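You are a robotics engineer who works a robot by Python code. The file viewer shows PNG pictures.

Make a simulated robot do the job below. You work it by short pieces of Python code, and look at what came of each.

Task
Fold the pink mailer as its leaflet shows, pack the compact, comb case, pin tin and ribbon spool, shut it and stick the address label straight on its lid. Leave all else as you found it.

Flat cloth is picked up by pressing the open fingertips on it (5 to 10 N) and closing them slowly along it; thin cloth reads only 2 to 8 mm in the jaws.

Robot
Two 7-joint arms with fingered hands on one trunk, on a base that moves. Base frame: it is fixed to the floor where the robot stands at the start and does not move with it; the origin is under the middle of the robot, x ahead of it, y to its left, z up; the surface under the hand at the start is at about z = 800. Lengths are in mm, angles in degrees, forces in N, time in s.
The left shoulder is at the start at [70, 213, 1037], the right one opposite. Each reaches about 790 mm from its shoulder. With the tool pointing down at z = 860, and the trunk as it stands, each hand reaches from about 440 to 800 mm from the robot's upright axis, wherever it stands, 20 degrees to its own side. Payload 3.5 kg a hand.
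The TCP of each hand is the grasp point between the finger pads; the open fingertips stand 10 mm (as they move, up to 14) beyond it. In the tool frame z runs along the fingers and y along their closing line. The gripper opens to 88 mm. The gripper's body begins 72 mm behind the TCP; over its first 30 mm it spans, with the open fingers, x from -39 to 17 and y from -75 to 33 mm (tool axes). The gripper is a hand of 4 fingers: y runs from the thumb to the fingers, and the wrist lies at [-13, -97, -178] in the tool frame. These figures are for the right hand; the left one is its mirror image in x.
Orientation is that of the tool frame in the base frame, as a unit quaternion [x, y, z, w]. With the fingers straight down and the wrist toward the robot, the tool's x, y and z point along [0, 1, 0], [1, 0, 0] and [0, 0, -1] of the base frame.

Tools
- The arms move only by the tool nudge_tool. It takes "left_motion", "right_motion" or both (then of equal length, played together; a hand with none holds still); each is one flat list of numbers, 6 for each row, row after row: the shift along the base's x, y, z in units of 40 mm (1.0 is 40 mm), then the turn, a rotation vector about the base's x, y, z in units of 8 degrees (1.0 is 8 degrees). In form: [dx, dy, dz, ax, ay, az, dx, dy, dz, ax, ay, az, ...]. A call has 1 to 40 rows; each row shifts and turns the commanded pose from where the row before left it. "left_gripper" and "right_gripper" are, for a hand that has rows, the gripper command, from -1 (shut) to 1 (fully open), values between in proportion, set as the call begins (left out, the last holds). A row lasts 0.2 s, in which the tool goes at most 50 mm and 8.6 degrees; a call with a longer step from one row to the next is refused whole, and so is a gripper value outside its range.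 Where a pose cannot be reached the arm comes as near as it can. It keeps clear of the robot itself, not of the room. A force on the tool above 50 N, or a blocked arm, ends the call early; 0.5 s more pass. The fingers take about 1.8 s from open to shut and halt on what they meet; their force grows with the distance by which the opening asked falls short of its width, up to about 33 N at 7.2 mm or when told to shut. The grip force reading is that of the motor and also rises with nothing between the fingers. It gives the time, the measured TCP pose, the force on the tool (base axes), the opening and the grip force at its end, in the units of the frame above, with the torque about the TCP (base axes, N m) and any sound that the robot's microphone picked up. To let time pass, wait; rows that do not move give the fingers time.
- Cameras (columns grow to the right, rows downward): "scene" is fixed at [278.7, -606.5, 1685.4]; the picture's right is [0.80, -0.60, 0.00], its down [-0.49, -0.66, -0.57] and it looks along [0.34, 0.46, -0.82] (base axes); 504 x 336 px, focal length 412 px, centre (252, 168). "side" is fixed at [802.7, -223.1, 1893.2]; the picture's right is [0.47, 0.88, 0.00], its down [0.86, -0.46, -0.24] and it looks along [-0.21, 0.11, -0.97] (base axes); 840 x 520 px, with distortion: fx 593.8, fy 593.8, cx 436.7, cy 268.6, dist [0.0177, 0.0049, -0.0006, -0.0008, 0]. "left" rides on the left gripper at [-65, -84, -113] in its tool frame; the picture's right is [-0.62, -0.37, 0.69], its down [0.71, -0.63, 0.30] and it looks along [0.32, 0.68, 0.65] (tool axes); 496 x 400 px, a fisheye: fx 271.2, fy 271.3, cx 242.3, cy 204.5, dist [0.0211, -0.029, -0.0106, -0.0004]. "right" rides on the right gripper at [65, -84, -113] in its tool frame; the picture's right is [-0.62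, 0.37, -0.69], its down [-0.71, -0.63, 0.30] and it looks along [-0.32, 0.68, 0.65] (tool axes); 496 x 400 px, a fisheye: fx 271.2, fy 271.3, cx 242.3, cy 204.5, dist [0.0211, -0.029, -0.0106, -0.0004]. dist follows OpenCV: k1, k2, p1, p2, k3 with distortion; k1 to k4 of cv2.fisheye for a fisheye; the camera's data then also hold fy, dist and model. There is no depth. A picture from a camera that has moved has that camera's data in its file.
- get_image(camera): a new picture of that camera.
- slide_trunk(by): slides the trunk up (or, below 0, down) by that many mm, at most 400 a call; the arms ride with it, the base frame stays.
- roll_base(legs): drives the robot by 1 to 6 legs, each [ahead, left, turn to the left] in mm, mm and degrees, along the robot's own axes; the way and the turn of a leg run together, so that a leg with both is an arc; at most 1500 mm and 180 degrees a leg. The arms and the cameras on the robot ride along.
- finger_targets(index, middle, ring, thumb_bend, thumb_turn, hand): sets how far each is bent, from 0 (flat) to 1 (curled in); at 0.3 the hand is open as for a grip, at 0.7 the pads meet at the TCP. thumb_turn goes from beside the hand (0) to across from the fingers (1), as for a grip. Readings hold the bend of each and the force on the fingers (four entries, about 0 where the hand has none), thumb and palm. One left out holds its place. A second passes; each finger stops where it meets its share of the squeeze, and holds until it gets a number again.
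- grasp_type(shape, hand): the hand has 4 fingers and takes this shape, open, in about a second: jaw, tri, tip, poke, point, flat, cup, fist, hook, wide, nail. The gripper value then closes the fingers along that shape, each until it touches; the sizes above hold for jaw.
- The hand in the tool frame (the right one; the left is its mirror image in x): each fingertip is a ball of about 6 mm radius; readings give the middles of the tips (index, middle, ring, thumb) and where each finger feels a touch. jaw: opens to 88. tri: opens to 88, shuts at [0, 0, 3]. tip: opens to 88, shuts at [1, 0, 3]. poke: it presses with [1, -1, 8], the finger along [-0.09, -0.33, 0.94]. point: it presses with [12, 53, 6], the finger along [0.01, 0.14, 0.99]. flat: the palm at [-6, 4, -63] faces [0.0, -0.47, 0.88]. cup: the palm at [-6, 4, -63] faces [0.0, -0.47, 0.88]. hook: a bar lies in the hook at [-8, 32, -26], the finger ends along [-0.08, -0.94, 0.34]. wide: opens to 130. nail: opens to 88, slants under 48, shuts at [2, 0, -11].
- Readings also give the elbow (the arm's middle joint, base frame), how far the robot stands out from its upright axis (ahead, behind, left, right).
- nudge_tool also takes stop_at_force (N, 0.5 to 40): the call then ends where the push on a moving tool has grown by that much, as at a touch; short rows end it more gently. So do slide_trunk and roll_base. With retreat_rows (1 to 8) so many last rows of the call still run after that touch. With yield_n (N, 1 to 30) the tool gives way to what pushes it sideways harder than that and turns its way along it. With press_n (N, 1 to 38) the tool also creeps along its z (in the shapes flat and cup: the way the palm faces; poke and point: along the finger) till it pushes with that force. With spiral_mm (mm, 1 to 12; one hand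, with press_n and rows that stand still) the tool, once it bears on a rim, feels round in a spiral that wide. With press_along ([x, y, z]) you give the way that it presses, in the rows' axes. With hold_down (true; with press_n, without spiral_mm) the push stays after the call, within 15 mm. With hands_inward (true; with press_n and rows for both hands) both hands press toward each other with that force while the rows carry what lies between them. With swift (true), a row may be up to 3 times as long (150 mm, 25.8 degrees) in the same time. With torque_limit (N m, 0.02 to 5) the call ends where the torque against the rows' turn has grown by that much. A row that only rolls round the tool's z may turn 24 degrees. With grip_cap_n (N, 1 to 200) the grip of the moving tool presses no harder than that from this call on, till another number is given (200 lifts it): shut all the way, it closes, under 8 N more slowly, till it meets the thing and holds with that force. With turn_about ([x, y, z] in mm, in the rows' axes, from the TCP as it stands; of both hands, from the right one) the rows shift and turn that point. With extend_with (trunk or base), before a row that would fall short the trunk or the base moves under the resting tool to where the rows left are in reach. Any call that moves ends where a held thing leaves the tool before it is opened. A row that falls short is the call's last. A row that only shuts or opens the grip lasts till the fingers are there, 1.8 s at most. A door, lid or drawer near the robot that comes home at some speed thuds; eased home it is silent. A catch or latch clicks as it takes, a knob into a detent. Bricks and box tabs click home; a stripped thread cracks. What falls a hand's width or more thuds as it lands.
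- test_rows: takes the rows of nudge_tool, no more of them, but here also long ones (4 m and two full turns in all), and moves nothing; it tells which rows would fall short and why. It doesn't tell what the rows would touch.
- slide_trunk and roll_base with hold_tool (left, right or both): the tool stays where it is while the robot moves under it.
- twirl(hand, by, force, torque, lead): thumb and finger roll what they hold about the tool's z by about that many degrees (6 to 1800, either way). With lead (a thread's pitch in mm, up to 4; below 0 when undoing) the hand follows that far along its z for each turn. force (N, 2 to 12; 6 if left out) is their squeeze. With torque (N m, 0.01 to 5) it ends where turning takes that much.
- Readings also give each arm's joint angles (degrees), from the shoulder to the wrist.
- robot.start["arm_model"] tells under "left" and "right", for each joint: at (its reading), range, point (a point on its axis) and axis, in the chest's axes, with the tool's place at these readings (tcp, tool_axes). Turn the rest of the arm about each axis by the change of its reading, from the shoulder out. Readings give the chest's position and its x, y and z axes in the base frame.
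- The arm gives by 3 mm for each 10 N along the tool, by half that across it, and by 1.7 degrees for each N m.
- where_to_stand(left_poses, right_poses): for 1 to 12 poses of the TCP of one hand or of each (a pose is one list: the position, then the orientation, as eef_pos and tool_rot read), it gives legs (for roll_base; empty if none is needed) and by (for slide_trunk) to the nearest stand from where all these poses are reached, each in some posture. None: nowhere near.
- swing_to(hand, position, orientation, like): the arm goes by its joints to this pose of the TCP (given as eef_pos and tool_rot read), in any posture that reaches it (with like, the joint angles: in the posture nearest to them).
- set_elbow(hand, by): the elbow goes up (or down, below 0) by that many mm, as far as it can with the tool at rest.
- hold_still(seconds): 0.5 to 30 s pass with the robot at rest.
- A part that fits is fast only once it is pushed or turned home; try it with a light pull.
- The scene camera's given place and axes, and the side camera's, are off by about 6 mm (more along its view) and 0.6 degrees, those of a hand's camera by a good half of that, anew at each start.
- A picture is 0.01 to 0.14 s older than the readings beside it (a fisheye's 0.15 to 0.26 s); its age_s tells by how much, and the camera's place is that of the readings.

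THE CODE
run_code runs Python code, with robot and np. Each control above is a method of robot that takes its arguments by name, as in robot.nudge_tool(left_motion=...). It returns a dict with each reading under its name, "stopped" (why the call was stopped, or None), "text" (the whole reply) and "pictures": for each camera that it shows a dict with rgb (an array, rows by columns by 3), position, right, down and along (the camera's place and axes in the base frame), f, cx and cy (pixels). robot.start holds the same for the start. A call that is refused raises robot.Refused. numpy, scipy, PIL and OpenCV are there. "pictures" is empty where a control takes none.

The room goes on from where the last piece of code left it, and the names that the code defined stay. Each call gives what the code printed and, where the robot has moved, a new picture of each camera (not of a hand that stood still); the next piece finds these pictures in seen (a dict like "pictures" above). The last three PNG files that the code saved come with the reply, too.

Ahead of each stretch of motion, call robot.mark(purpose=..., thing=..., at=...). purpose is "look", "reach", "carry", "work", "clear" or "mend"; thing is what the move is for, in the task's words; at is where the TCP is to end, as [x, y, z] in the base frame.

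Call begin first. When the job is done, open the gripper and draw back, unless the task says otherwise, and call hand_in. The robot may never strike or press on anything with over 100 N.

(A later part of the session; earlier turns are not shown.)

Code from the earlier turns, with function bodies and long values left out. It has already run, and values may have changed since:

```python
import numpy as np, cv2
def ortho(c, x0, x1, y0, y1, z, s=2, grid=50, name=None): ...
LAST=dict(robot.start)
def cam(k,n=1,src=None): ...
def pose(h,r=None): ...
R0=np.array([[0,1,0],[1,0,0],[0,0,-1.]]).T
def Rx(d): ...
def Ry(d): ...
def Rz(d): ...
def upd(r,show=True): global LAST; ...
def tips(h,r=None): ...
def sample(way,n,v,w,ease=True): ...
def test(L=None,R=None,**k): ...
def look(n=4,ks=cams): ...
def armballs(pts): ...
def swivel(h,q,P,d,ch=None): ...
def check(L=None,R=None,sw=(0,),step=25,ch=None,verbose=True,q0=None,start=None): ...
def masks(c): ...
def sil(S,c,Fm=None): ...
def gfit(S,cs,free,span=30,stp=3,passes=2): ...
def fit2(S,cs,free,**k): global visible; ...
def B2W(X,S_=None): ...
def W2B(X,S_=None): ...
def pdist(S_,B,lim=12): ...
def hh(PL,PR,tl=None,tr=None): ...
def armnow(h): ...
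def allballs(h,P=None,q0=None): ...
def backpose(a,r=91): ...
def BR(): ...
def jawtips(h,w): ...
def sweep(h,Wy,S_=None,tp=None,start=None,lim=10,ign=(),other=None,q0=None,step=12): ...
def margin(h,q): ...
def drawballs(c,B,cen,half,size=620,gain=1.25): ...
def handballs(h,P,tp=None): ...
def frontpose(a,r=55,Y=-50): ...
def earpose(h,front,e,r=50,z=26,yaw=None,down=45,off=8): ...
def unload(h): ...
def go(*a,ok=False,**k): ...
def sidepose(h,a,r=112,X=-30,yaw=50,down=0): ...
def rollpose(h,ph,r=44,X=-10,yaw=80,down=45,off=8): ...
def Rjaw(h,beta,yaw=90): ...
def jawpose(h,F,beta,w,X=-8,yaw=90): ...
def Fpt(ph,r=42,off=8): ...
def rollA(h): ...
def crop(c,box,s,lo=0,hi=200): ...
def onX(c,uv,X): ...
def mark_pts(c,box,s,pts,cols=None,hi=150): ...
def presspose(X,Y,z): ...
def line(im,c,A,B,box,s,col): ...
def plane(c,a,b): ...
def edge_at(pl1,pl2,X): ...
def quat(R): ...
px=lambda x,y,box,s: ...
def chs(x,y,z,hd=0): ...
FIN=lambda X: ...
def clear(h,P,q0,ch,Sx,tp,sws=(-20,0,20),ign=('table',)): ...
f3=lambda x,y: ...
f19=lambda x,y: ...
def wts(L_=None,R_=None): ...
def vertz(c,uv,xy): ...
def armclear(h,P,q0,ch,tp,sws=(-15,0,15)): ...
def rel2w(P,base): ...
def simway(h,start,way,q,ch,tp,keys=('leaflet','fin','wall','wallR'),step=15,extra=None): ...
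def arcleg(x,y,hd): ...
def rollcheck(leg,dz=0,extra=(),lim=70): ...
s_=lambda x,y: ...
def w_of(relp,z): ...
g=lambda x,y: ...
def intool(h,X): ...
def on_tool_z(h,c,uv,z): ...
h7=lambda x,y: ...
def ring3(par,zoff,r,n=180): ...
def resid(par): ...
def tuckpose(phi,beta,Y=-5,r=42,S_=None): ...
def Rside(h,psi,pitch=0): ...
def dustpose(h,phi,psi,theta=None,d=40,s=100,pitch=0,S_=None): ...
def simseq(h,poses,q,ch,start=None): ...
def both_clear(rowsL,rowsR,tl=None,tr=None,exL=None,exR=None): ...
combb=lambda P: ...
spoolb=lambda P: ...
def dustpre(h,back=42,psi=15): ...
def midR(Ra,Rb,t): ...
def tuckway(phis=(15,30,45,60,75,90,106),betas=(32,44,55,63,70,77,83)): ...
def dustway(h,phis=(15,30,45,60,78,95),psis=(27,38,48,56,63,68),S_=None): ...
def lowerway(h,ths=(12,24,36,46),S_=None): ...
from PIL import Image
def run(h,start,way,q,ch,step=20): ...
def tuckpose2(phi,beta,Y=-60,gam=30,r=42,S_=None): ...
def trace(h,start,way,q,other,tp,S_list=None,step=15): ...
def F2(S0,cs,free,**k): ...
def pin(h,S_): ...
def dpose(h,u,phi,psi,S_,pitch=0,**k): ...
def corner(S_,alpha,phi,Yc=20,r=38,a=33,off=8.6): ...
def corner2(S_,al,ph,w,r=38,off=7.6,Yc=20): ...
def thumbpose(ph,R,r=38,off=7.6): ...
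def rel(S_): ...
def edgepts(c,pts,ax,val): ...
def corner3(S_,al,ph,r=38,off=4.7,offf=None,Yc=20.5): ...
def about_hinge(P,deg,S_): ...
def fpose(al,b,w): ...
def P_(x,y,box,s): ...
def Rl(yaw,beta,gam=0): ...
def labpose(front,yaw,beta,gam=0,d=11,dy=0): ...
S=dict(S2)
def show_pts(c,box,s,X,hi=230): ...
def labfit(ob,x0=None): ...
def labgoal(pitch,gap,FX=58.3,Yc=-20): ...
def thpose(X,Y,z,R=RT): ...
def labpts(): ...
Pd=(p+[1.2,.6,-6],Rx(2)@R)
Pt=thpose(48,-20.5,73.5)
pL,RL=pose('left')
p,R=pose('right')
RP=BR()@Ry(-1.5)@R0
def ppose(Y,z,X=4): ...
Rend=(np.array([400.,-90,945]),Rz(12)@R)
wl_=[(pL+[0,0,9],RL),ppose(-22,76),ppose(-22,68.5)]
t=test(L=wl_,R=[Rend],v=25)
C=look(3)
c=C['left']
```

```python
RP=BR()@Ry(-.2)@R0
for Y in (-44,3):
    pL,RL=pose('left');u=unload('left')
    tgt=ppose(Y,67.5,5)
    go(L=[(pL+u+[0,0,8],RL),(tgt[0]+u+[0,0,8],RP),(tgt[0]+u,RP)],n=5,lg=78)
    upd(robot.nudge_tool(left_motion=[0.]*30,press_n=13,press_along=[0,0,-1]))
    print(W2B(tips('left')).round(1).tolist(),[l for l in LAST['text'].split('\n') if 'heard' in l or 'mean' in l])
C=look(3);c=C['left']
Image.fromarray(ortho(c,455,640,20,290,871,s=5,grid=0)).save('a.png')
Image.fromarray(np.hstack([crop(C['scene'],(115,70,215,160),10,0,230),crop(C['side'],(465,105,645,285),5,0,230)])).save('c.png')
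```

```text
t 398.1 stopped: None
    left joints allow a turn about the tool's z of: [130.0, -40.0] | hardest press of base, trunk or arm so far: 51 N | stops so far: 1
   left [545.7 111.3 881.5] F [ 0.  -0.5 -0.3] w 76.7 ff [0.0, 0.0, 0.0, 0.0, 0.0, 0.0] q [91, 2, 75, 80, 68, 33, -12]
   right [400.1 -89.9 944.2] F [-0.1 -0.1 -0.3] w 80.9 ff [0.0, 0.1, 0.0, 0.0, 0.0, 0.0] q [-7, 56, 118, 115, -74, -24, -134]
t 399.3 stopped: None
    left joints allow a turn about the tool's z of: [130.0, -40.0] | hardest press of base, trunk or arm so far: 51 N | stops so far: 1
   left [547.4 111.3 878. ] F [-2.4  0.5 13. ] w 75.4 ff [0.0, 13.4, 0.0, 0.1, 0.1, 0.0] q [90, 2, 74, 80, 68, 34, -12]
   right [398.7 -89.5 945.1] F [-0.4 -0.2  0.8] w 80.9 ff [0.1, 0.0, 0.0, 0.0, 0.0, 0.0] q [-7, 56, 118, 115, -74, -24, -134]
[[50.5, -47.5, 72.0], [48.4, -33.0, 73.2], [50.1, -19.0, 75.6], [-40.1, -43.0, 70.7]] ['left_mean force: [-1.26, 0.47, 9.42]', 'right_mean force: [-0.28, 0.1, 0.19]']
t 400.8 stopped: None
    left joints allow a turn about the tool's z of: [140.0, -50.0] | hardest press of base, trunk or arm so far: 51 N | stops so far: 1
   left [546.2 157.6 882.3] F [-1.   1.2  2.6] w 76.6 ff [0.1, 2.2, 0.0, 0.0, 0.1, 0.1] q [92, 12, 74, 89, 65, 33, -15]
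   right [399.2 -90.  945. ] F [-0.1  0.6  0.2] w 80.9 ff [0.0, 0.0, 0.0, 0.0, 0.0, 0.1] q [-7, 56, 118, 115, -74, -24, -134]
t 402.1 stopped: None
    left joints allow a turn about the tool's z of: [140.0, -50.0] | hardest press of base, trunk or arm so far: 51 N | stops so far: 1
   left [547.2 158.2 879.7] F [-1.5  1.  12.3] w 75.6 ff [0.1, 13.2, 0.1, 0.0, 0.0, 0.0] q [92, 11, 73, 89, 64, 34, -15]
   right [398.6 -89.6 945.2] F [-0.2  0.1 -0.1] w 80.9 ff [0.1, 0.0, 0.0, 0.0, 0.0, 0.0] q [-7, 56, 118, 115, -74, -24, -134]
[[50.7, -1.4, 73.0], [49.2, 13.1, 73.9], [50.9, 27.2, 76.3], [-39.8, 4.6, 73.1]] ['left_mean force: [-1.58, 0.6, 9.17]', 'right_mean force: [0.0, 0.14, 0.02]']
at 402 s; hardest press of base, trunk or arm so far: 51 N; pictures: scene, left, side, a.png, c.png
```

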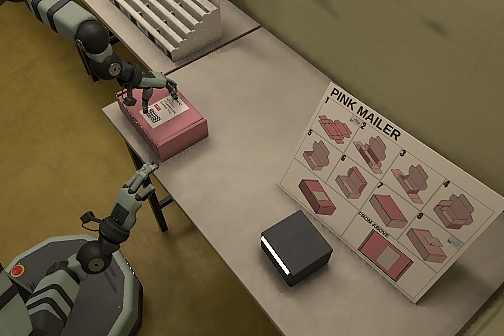

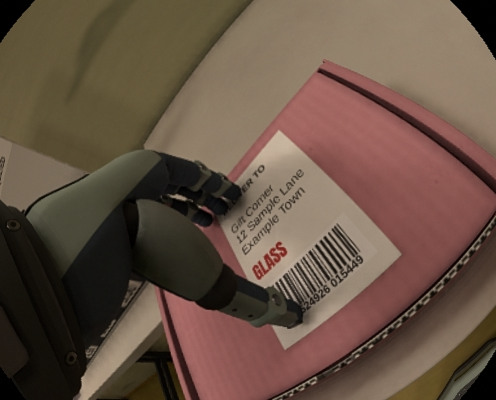

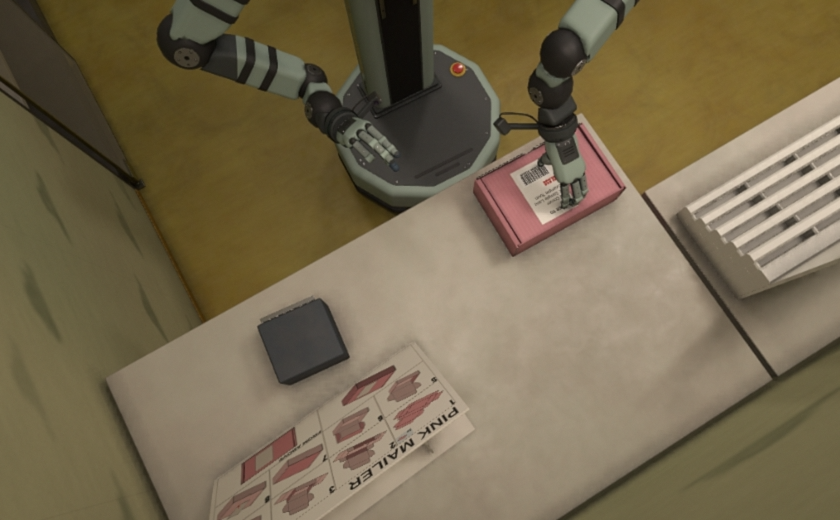

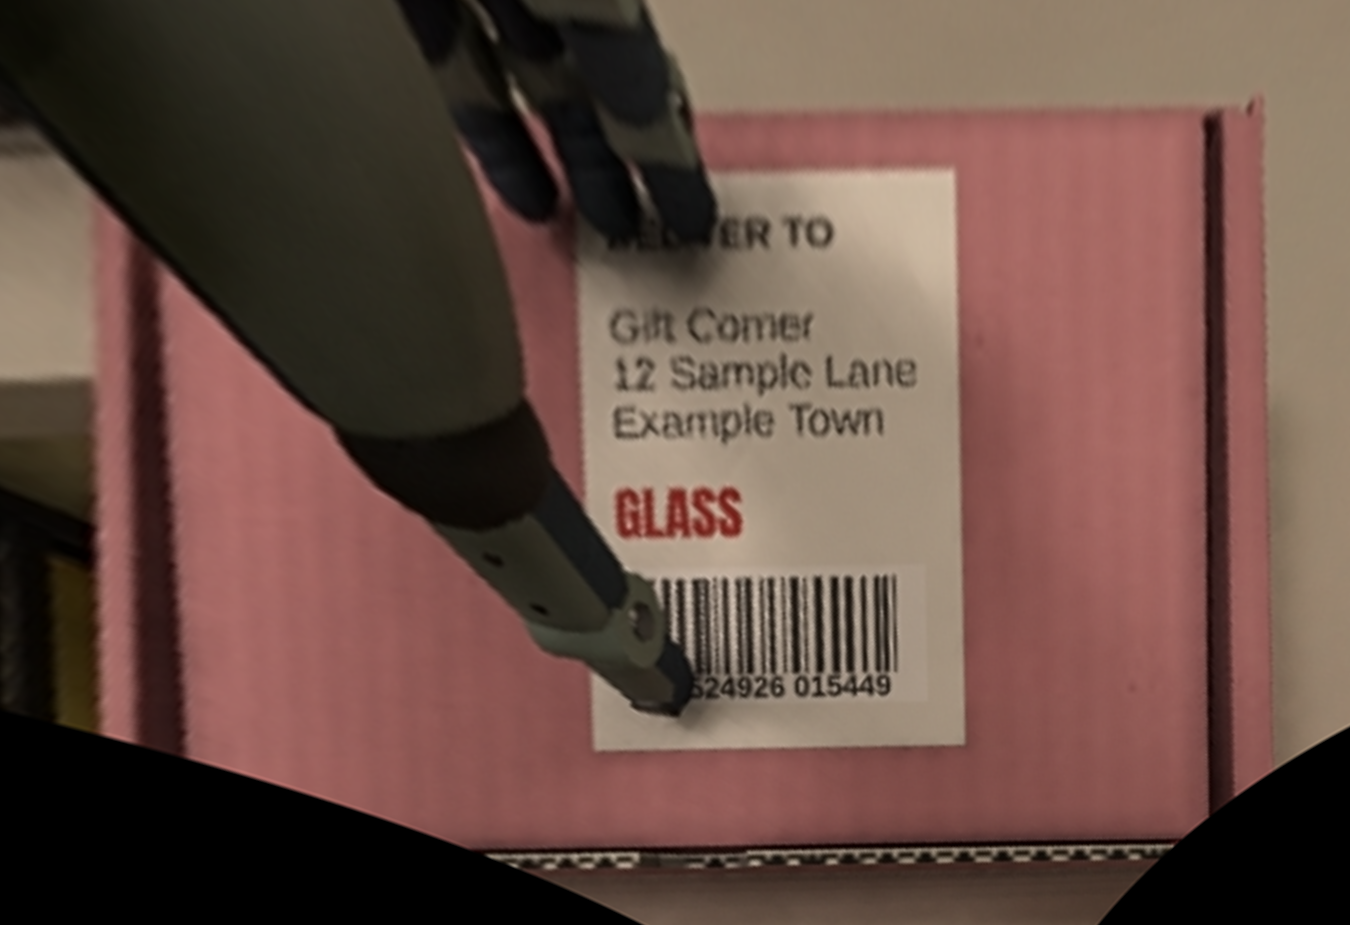

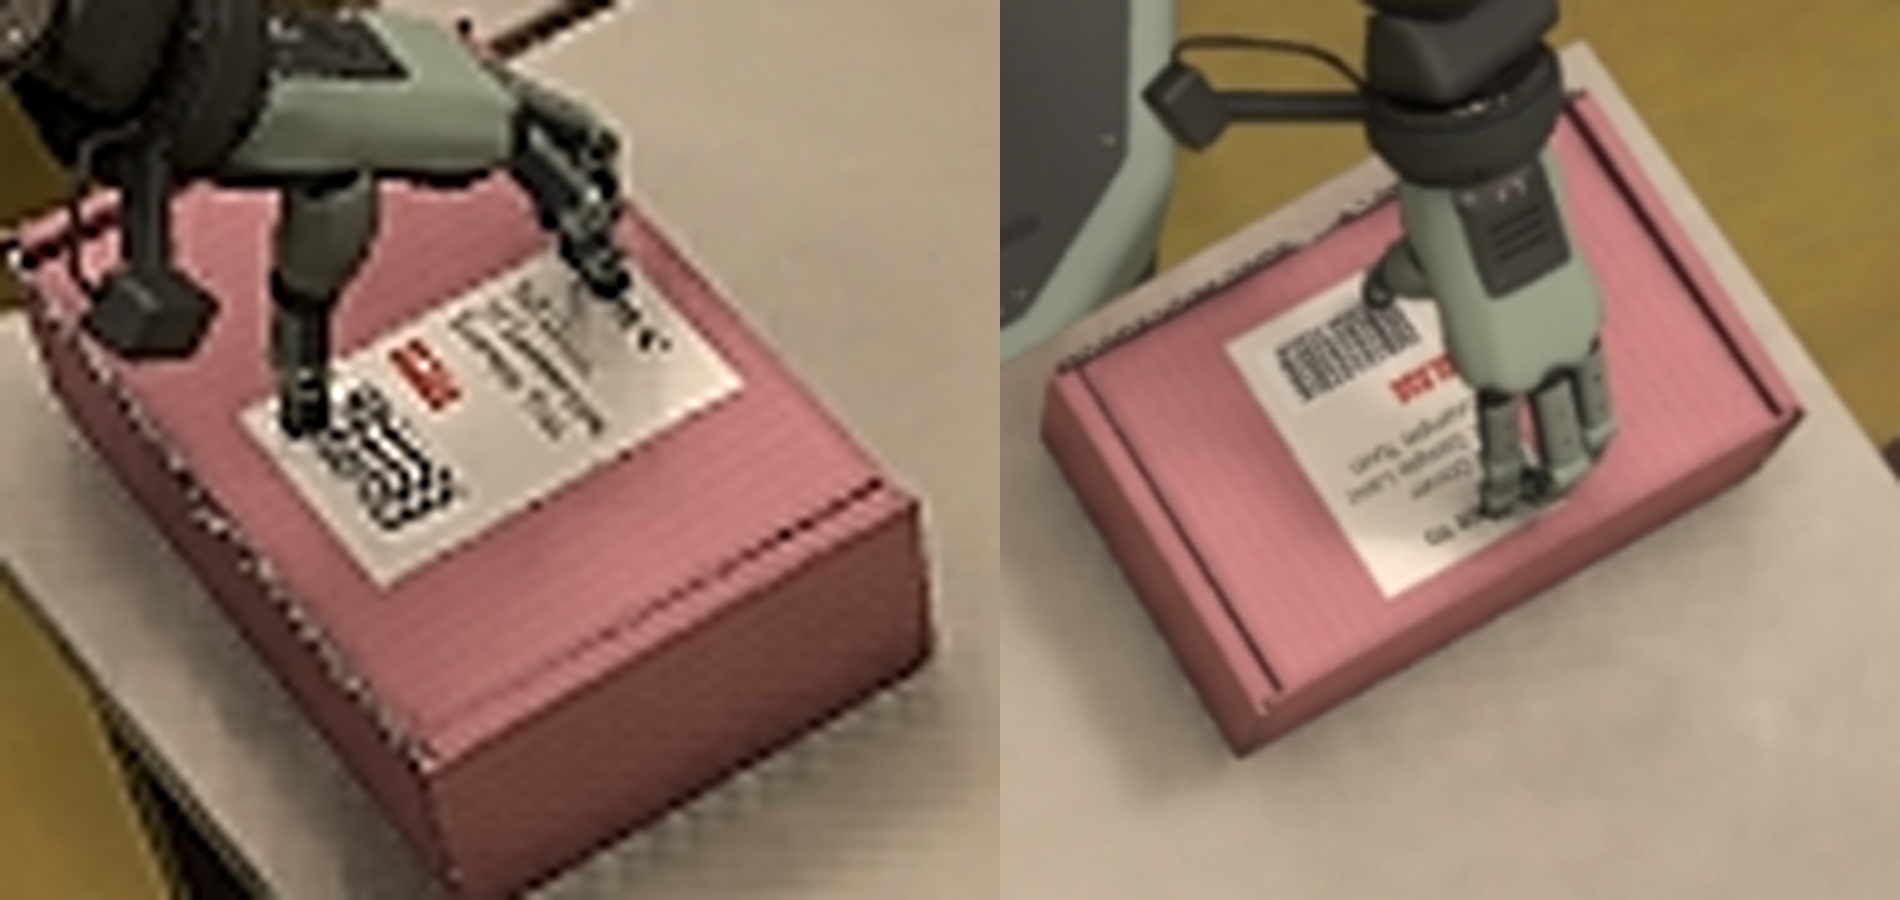

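```python
RQ=BR()@Ry(-5)@R0;tl=np.array(LAST['left_fingertips'])
def tp_(X,Y,z): return (B2W([X,Y,z])-RQ@tl[3],RQ)
for i,Y in enumerate((6,-44)):
    pL,RL=pose('left');u=unload('left');tgt=tp_(-41,Y,71)
    way=[(pL+u+[0,0,3],RL),(tgt[0]+u,RQ)] if i==0 else [(pL+u+[0,0,7],RL),(tgt[0]+u+[0,0,7],RQ),(tgt[0]+u,RQ)]
    go(L=way,n=3 if i==0 else 5)
    upd(robot.nudge_tool(left_motion=[0.]*30,press_n=10,press_along=[0,0,-1]))
    print(W2B(tips('left')).round(1).tolist(),[l for l in LAST['text'].split('\n') if 'heard' in l or 'mean' in l])
C=look(3);c=C['left']
Image.fromarray(ortho(c,455,640,20,290,871,s=5,grid=0)).save('a.png')
```

```text
t 403.9 stopped: None
    left joints allow a turn about the tool's z of: [150.0, -60.0] | hardest press of base, trunk or arm so far: 51 N | stops so far: 1
   left [545.2 159.5 878.9] F [ 0.  -0.1  0.4] w 76.5 ff [0.0, 0.0, 0.1, 0.0, 0.6, 0.0] q [92, 12, 72, 92, 65, 39, -11]
   right [399.2 -89.8 946.5] F [ 0.2 -0.3  0.2] w 80.9 ff [0.0, 0.1, 0.0, 0.0, 0.0, 0.0] q [-7, 56, 118, 115, -74, -24, -134]
t 405.1 stopped: None
    left joints allow a turn about the tool's z of: [150.0, -60.0] | hardest press of base, trunk or arm so far: 51 N | stops so far: 1
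   left [545.2 160.1 877.6] F [ 0.3 -0.7  9.6] w 78.6 ff [0.0, 3.8, 0.1, 0.0, 6.2, 0.0] q [92, 12, 72, 92, 64, 38, -12]
   right [398.9 -89.8 946.6] F [ 0.  -1.  -0.2] w 80.9 ff [0.0, 0.0, 0.1, 0.0, 0.0, 0.0] q [-7, 56, 118, 115, -74, -24, -134]
[[48.9, 1.0, 73.4], [48.8, 15.7, 73.4], [48.5, 29.6, 76.8], [-42.0, 6.0, 67.8]] ['left_mean force: [1.0, -0.04, 8.6]', 'right_mean force: [-0.07, -0.12, 0.23]']
t 406.5 stopped: None
    left joints allow a turn about the tool's z of: [140.0, -40.0] | hardest press of base, trunk or arm so far: 51 N | stops so far: 1
   left [545.2 109.6 881.2] F [ 0.1 -0.2  0. ] w 77.8 ff [0.0, 0.1, 0.1, 0.1, 0.2, 0.1] q [92, 2, 72, 85, 67, 38, -8]
   right [399.3 -89.5 946.6] F [-1.  -0.2  0.1] w 80.9 ff [0.1, 0.1, 0.0, 0.1, 0.1, 0.0] q [-7, 56, 118, 115, -74, -24, -134]
t 407.7 stopped: None
    left joints allow a turn about the tool's z of: [140.0, -40.0] | hardest press of base, trunk or arm so far: 51 N | stops so far: 1
   left [545.9 109.5 877.6] F [1.5 0.  8.7] w 76.7 ff [0.1, 0.1, 0.1, 0.1, 9.7, 0.0] q [92, 2, 72, 84, 66, 38, -9]
   right [399.  -89.7 946.6] F [0.3 0.3 0.5] w 80.9 ff [0.0, 0.1, 0.1, 0.0, 0.0, 0.0] q [-7, 56, 118, 115, -74, -24, -134]
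[[49.0, -49.6, 74.2], [49.0, -34.9, 74.2], [48.6, -21.0, 77.6], [-42.6, -44.3, 68.0]] ['left_mean force: [1.52, -0.4, 8.02]', 'right_mean force: [0.03, -0.01, 0.01]']
at 408 s; hardest press of base, trunk or arm so far: 51 N; pictures: scene, left, side, a.png
```

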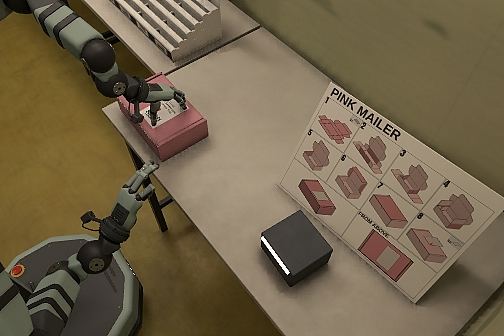

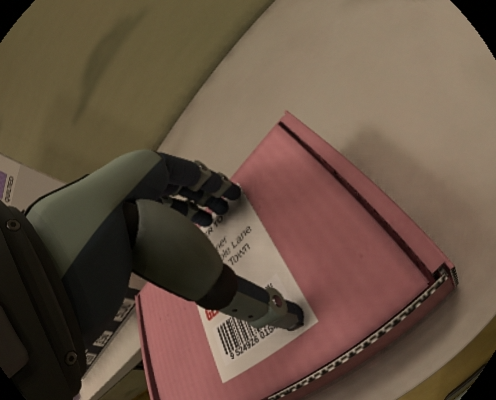

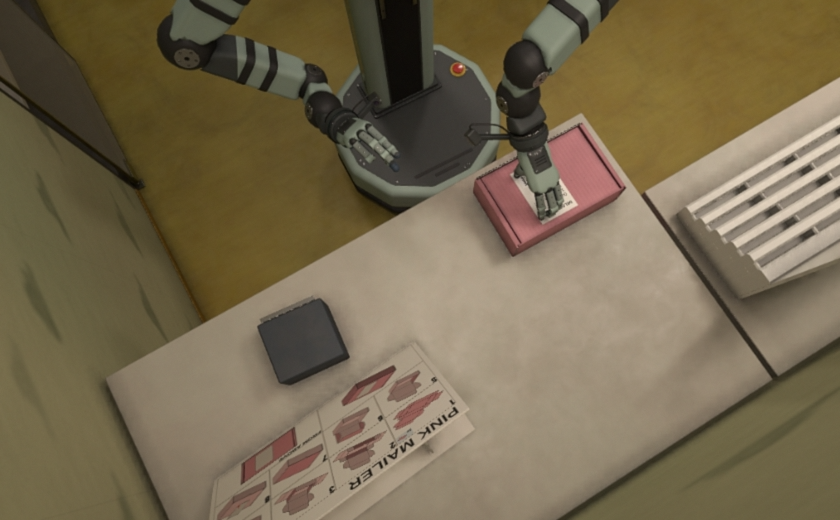

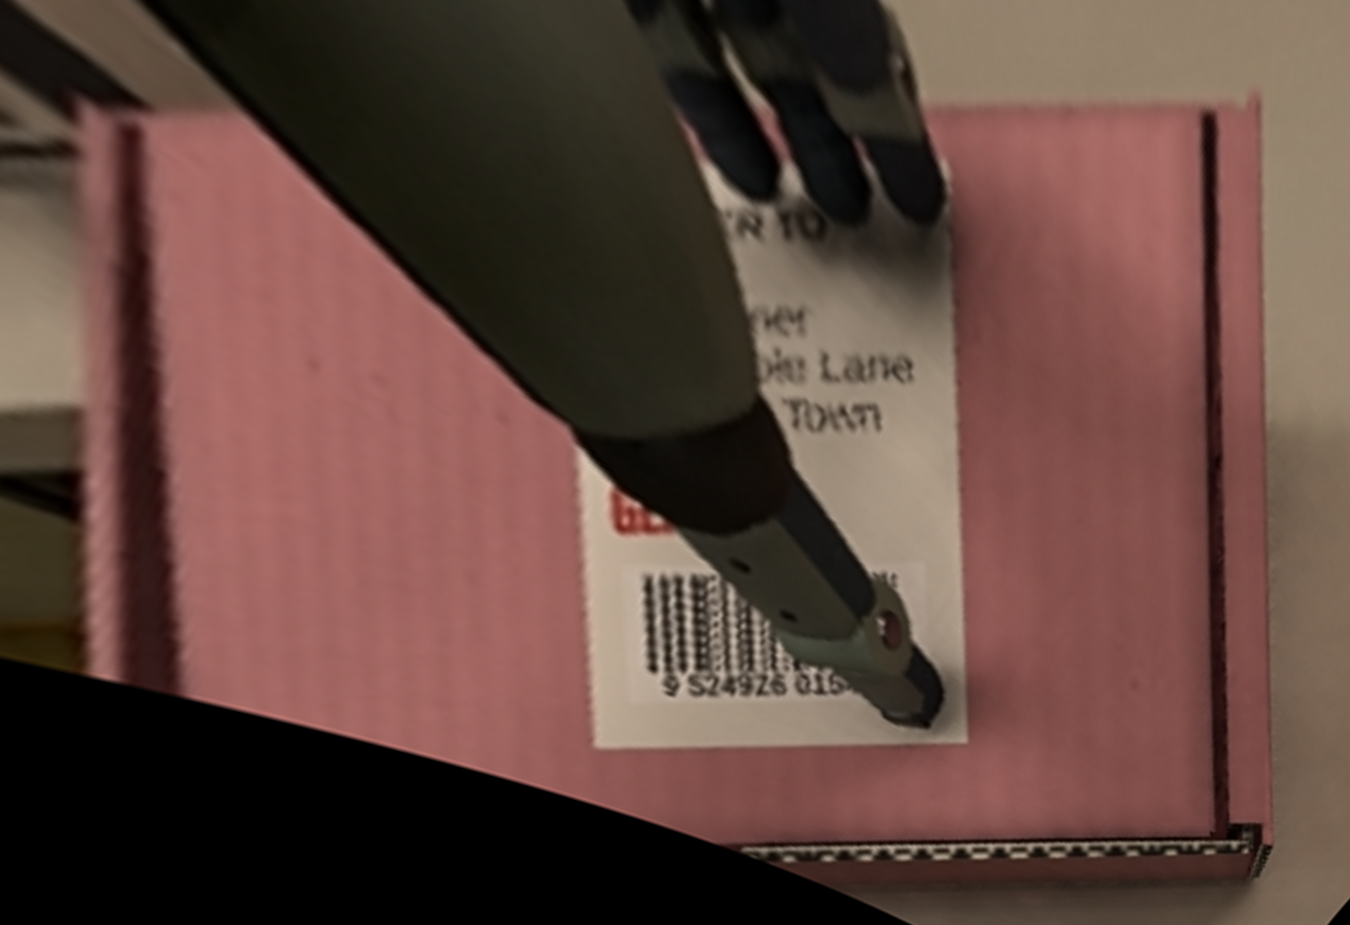

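```python
pL,RL=pose('left');u=unload('left')
end=(np.array([440.,280,1000]),BR()@Ry(-12)@R0)
way=[(pL+u+[0,0,30],RL),end]
sweep('left',way,tp=jawtips('left',88),ign=('lid',));t=test(L=way,v=32);assert 'every row' in t
robot.mark(purpose='clear',thing='pink mailer',at=end[0].round().tolist())
go(L=way,v=32,lg=88)
C=look(5)
S2=dict(S)
for _ in range(2): S2=F2(S2,[C['side'],C['scene'],C['left']],['x','y','yaw','B','lid','F','oL','oR'])
Image.fromarray(ortho(C['side'],450,640,10,295,870,s=5,grid=0)).save('a.png')
Image.fromarray(np.hstack([crop(C['scene'],(110,65,215,165),9,0,230),crop(C['left'],(246,0,496,300),3,0,230)])).save('b.png')
s0=robot.start['pictures']['side']['rgb'].astype(float);s1=C['side']['rgb'].astype(float)
Image.fromarray(np.vstack([s0,s1]).clip(0,255).astype(np.uint8)).save('c.png')
```

```text
left q [120, 31, 65, 142, 82, 37, 23] {}
9 rows: every row is in reach
left fingertips at the last pose, as now bent (base frame): [[484.0, 276.0, 1003.0], [484.0, 290.0, 1003.0], [483.0, 304.0, 1006.0], [394.0, 280.0, 984.0]]
t 410.1 stopped: None
    left joints allow a turn about the tool's z of: [0.0, -200.0] | hardest press of base, trunk or arm so far: 51 N | stops so far: 1
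   left [440.8 280.3 995.2] F [0.6 0.1 0.4] w 84.3 ff [0.0, 0.0, 0.1, 0.1, 0.0, 0.0] q [130, 24, 52, 142, 69, 38, 24]
   right [399.6 -89.8 946.4] F [ 0.1 -0.8 -0.3] w 80.9 ff [0.0, 0.1, 0.1, 0.0, 0.0, 0.0] q [-7, 56, 118, 115, -74, -24, -134]
{'x': 541.9, 'y': 154.3, 'yaw': 0.9, 'B': 91.0, 'lid': 90.9, 'F': 88.6, 'oL': 88.4, 'oR': 87.6} n [576, 569, 478] med 0.33
{'x': 542.0, 'y': 154.2, 'yaw': 0.9, 'B': 91.0, 'lid': 90.8, 'F': 88.5, 'oL': 88.5, 'oR': 87.6} n [577, 571, 479] med 0.36
at 410 s; hardest press of base, trunk or arm so far: 51 N; pictures: scene, left, side, a.png, b.png, c.png
```

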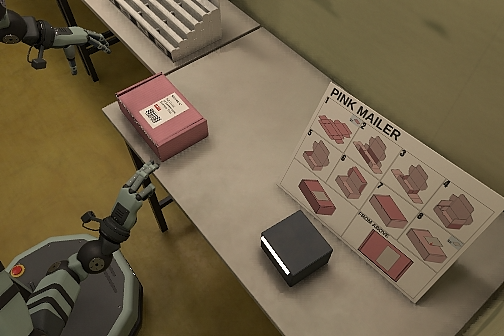

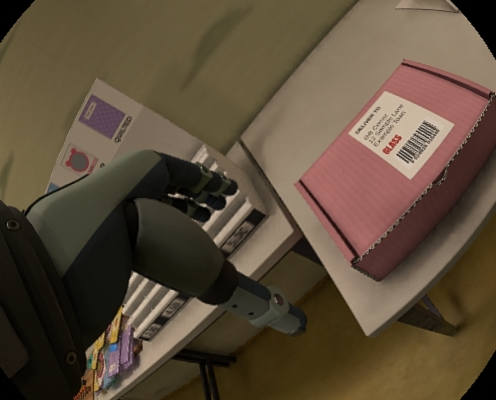

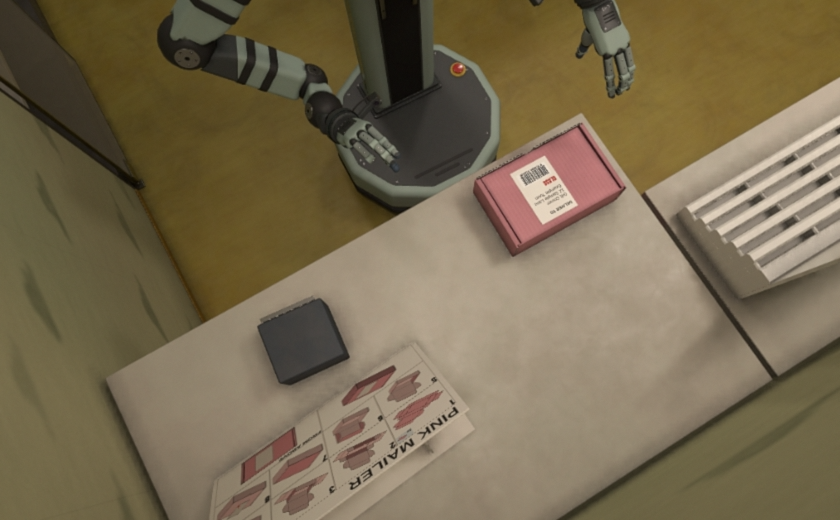

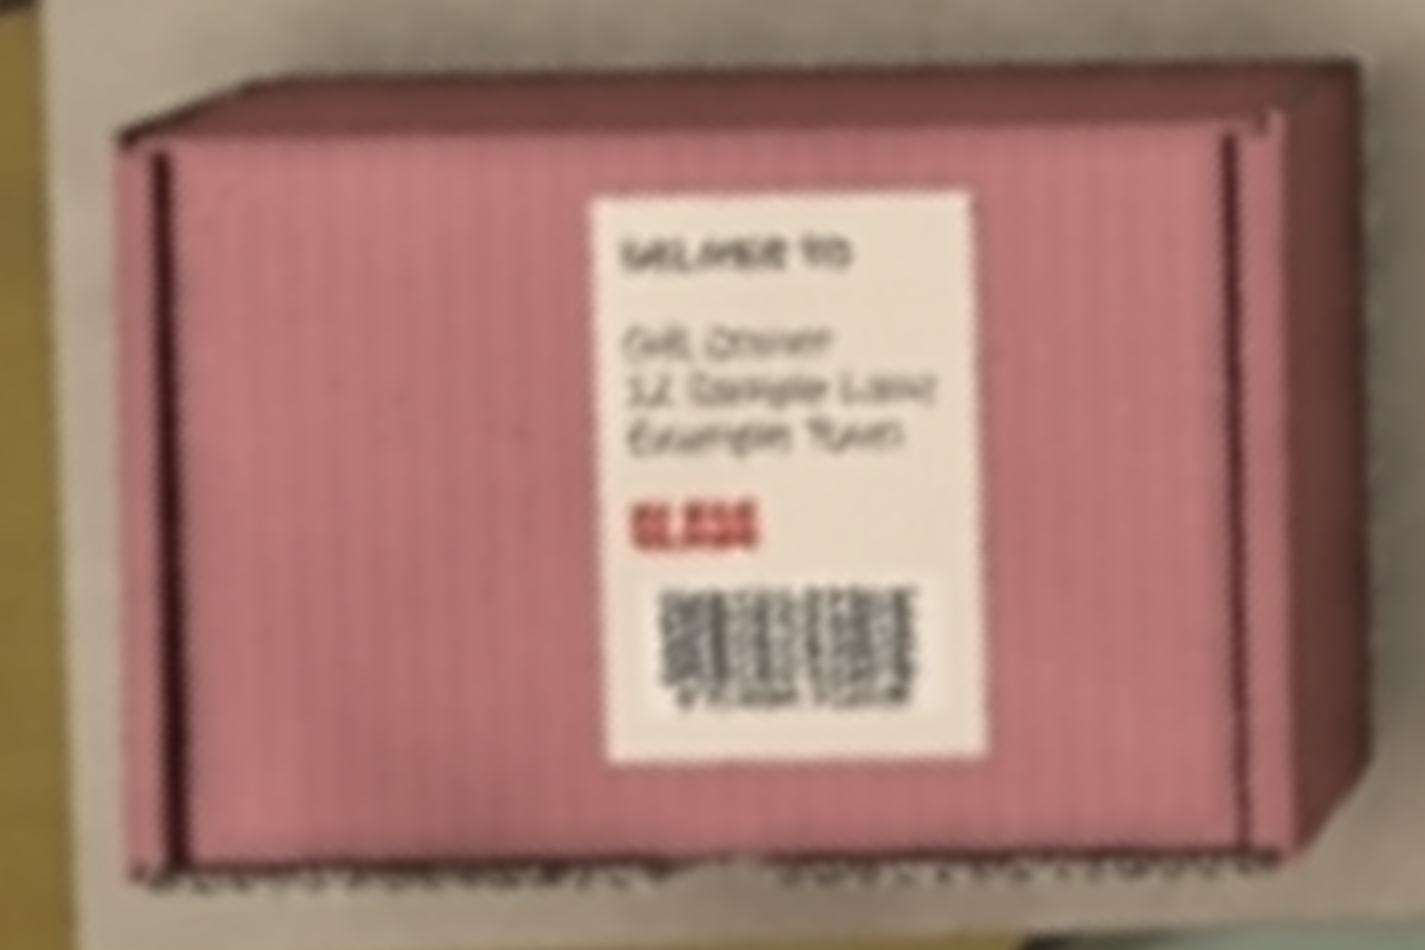

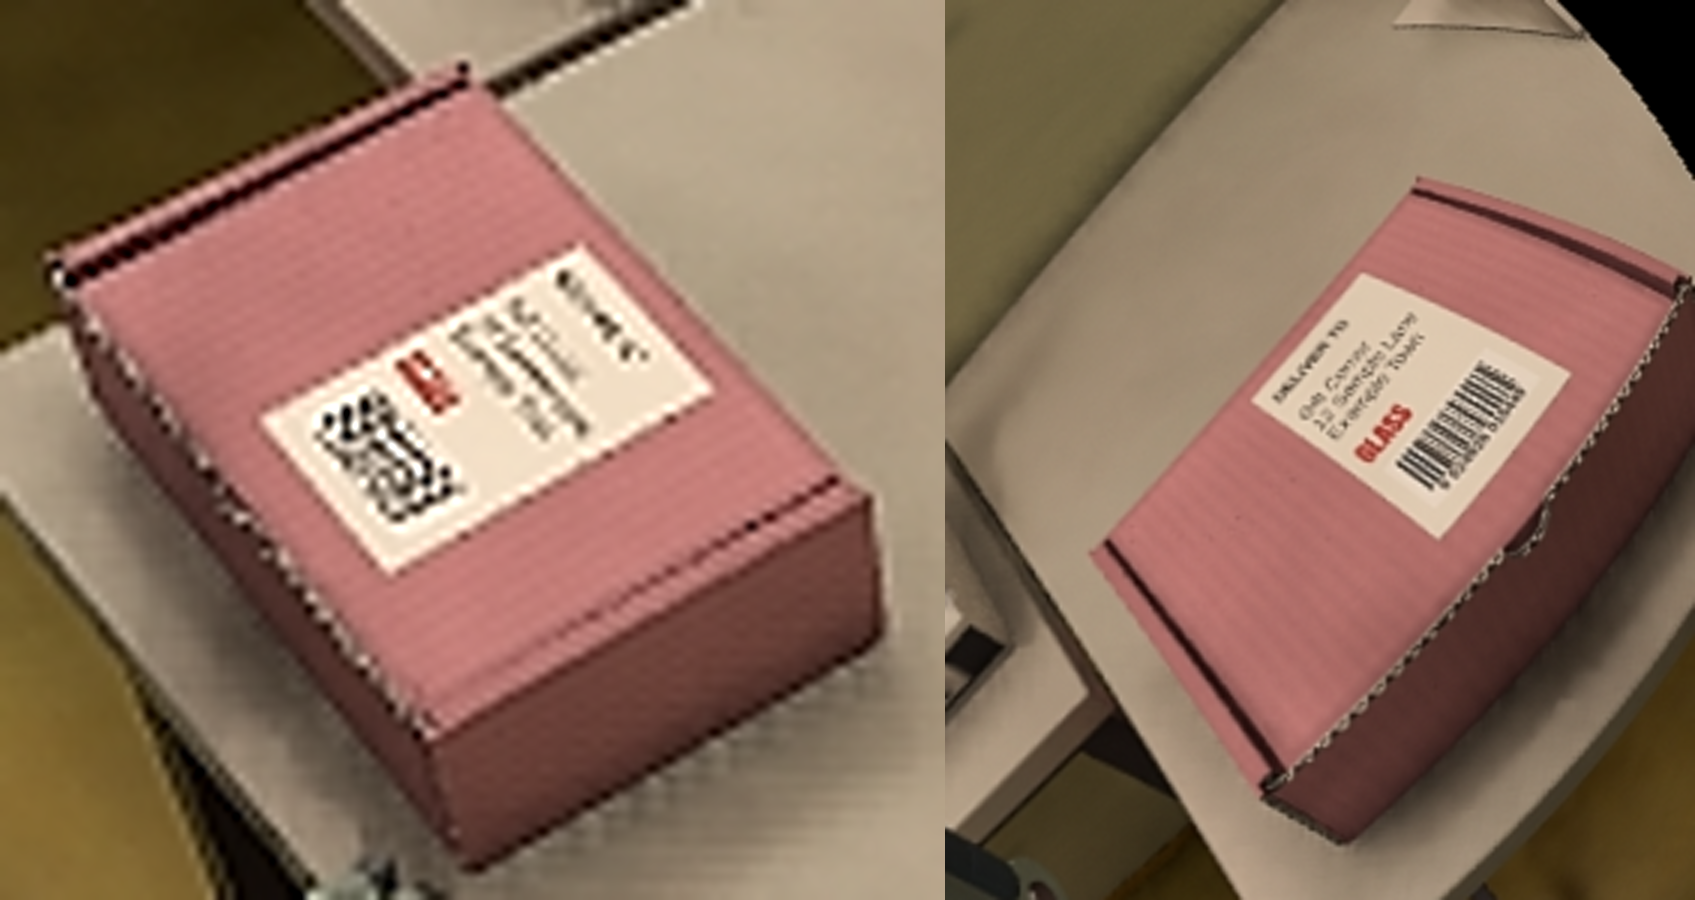

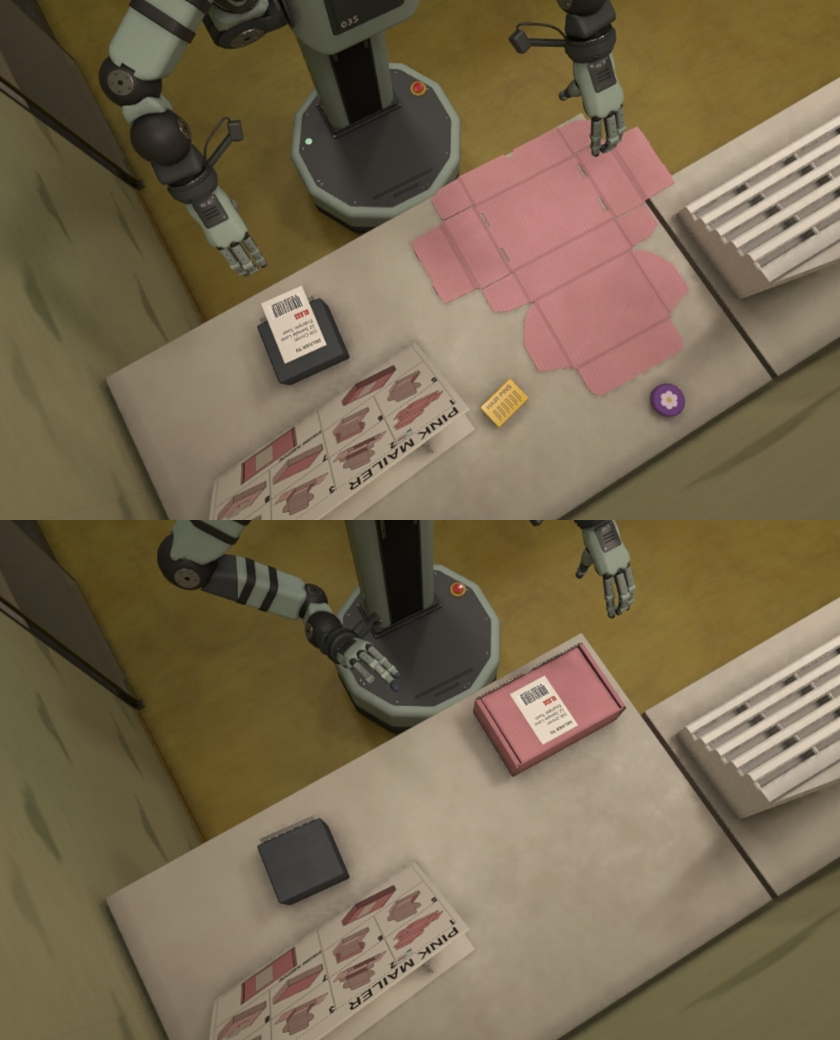

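```python
upd(robot.hold_still(seconds=2))
C=look(6)
S3=F2(S2,[C['side'],C['scene'],C['left']],['x','y','yaw','B','lid'])
im=crop(C['scene'],(350,222,420,288),14,0,220);Image.fromarray(im).save('a.png')
src=np.float32([P_(*uv,(0,0),3) for uv in ((1121,686),(1243,790),(1192,847),(1073,746))]);dst=np.float32([[60,60],[60+232*4,60],[60+232*4,60+150*4],[60,60+150*4]])
Image.fromarray(cv2.warpPerspective(np.ascontiguousarray(C['scene']['rgb']).astype(np.uint8),cv2.getPerspectiveTransform(src,dst),(1050,720),flags=cv2.INTER_CUBIC)).save('b.png')
Image.fromarray(ortho(C['left'],455,630,25,285,869.5,s=4,grid=0)).save('c.png')
```

```text
t 412.1 stopped: None
    hardest press of base, trunk or arm so far: 51 N | stops so far: 1
   left [439.8 281.  996.6] F [-0.8  0.4  0.6] w 84.3 ff [0.0, 0.0, 0.1, 0.0, 0.1, 0.0] q [130, 24, 52, 142, 69, 38, 24]
   right [399.3 -89.5 946.5] F [ 0.1  0.3 -0.2] w 80.9 ff [0.1, 0.0, 0.1, 0.0, 0.0, 0.0] q [-7, 56, 118, 115, -74, -24, -134]
{'x': 541.9, 'y': 155.4, 'yaw': 0.8, 'B': 91.0, 'lid': 91.0} n [579, 571, 480] med 0.46
at 412 s; hardest press of base, trunk or arm so far: 51 N; pictures: scene, side, a.png, b.png, c.png
```

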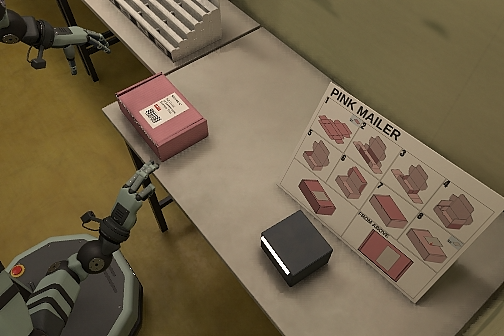

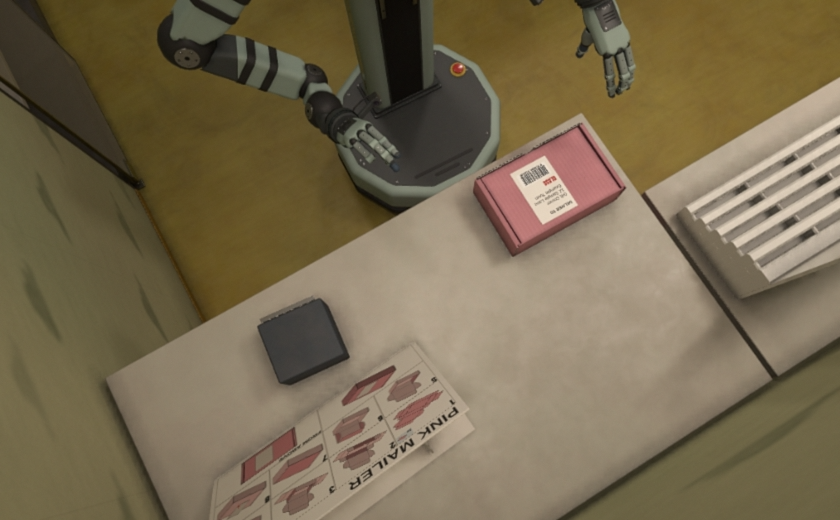

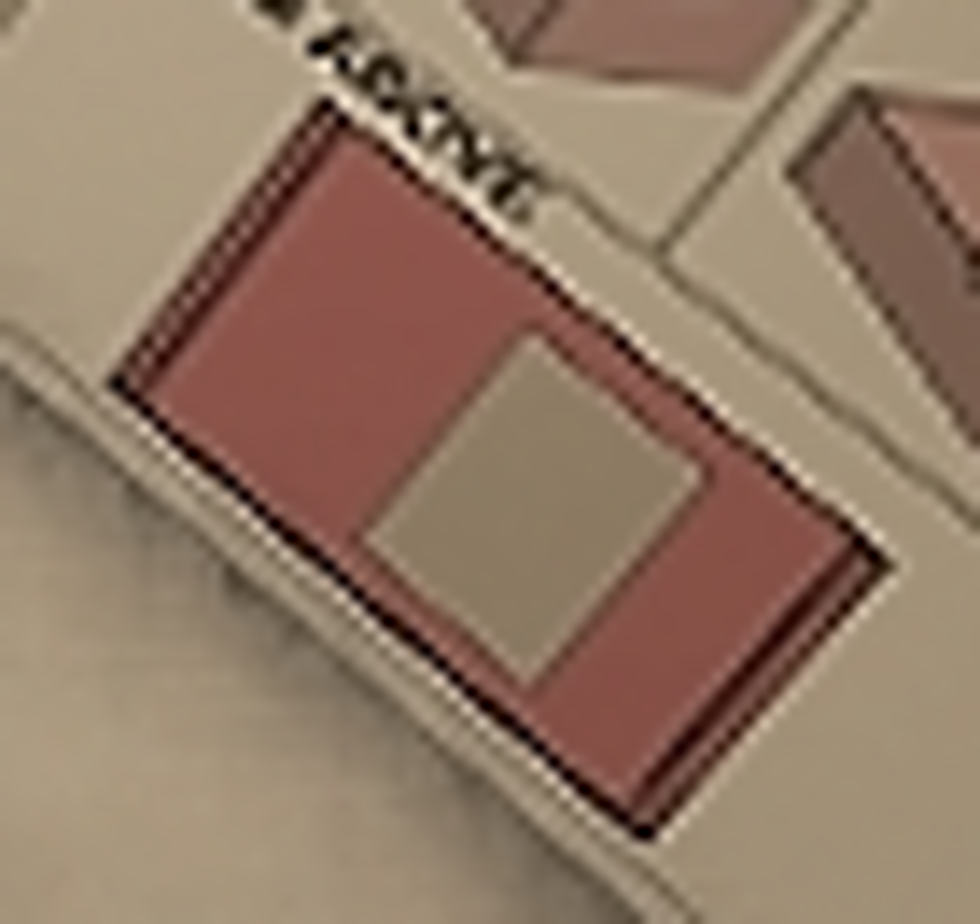

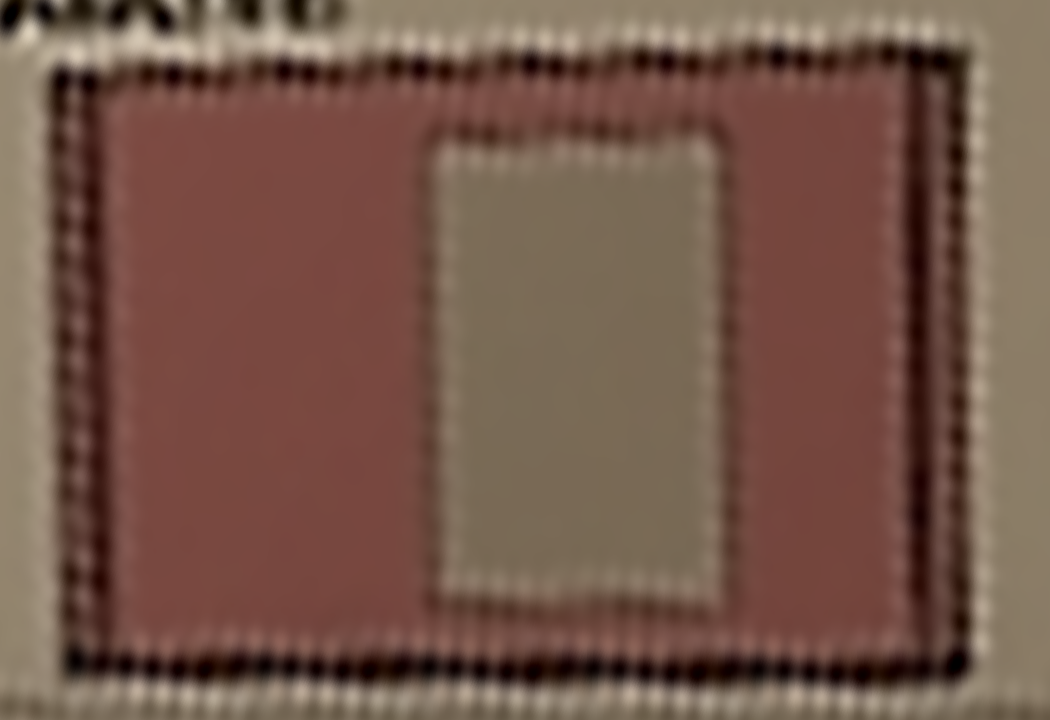

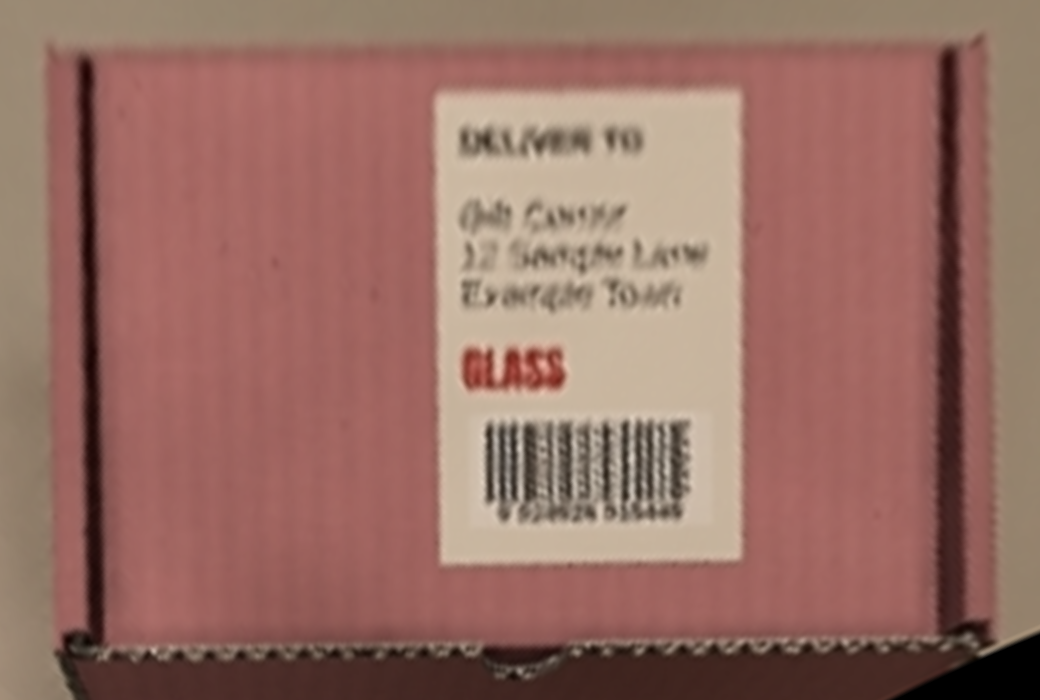

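Request:
hand_in()

```text
Handed in.
```

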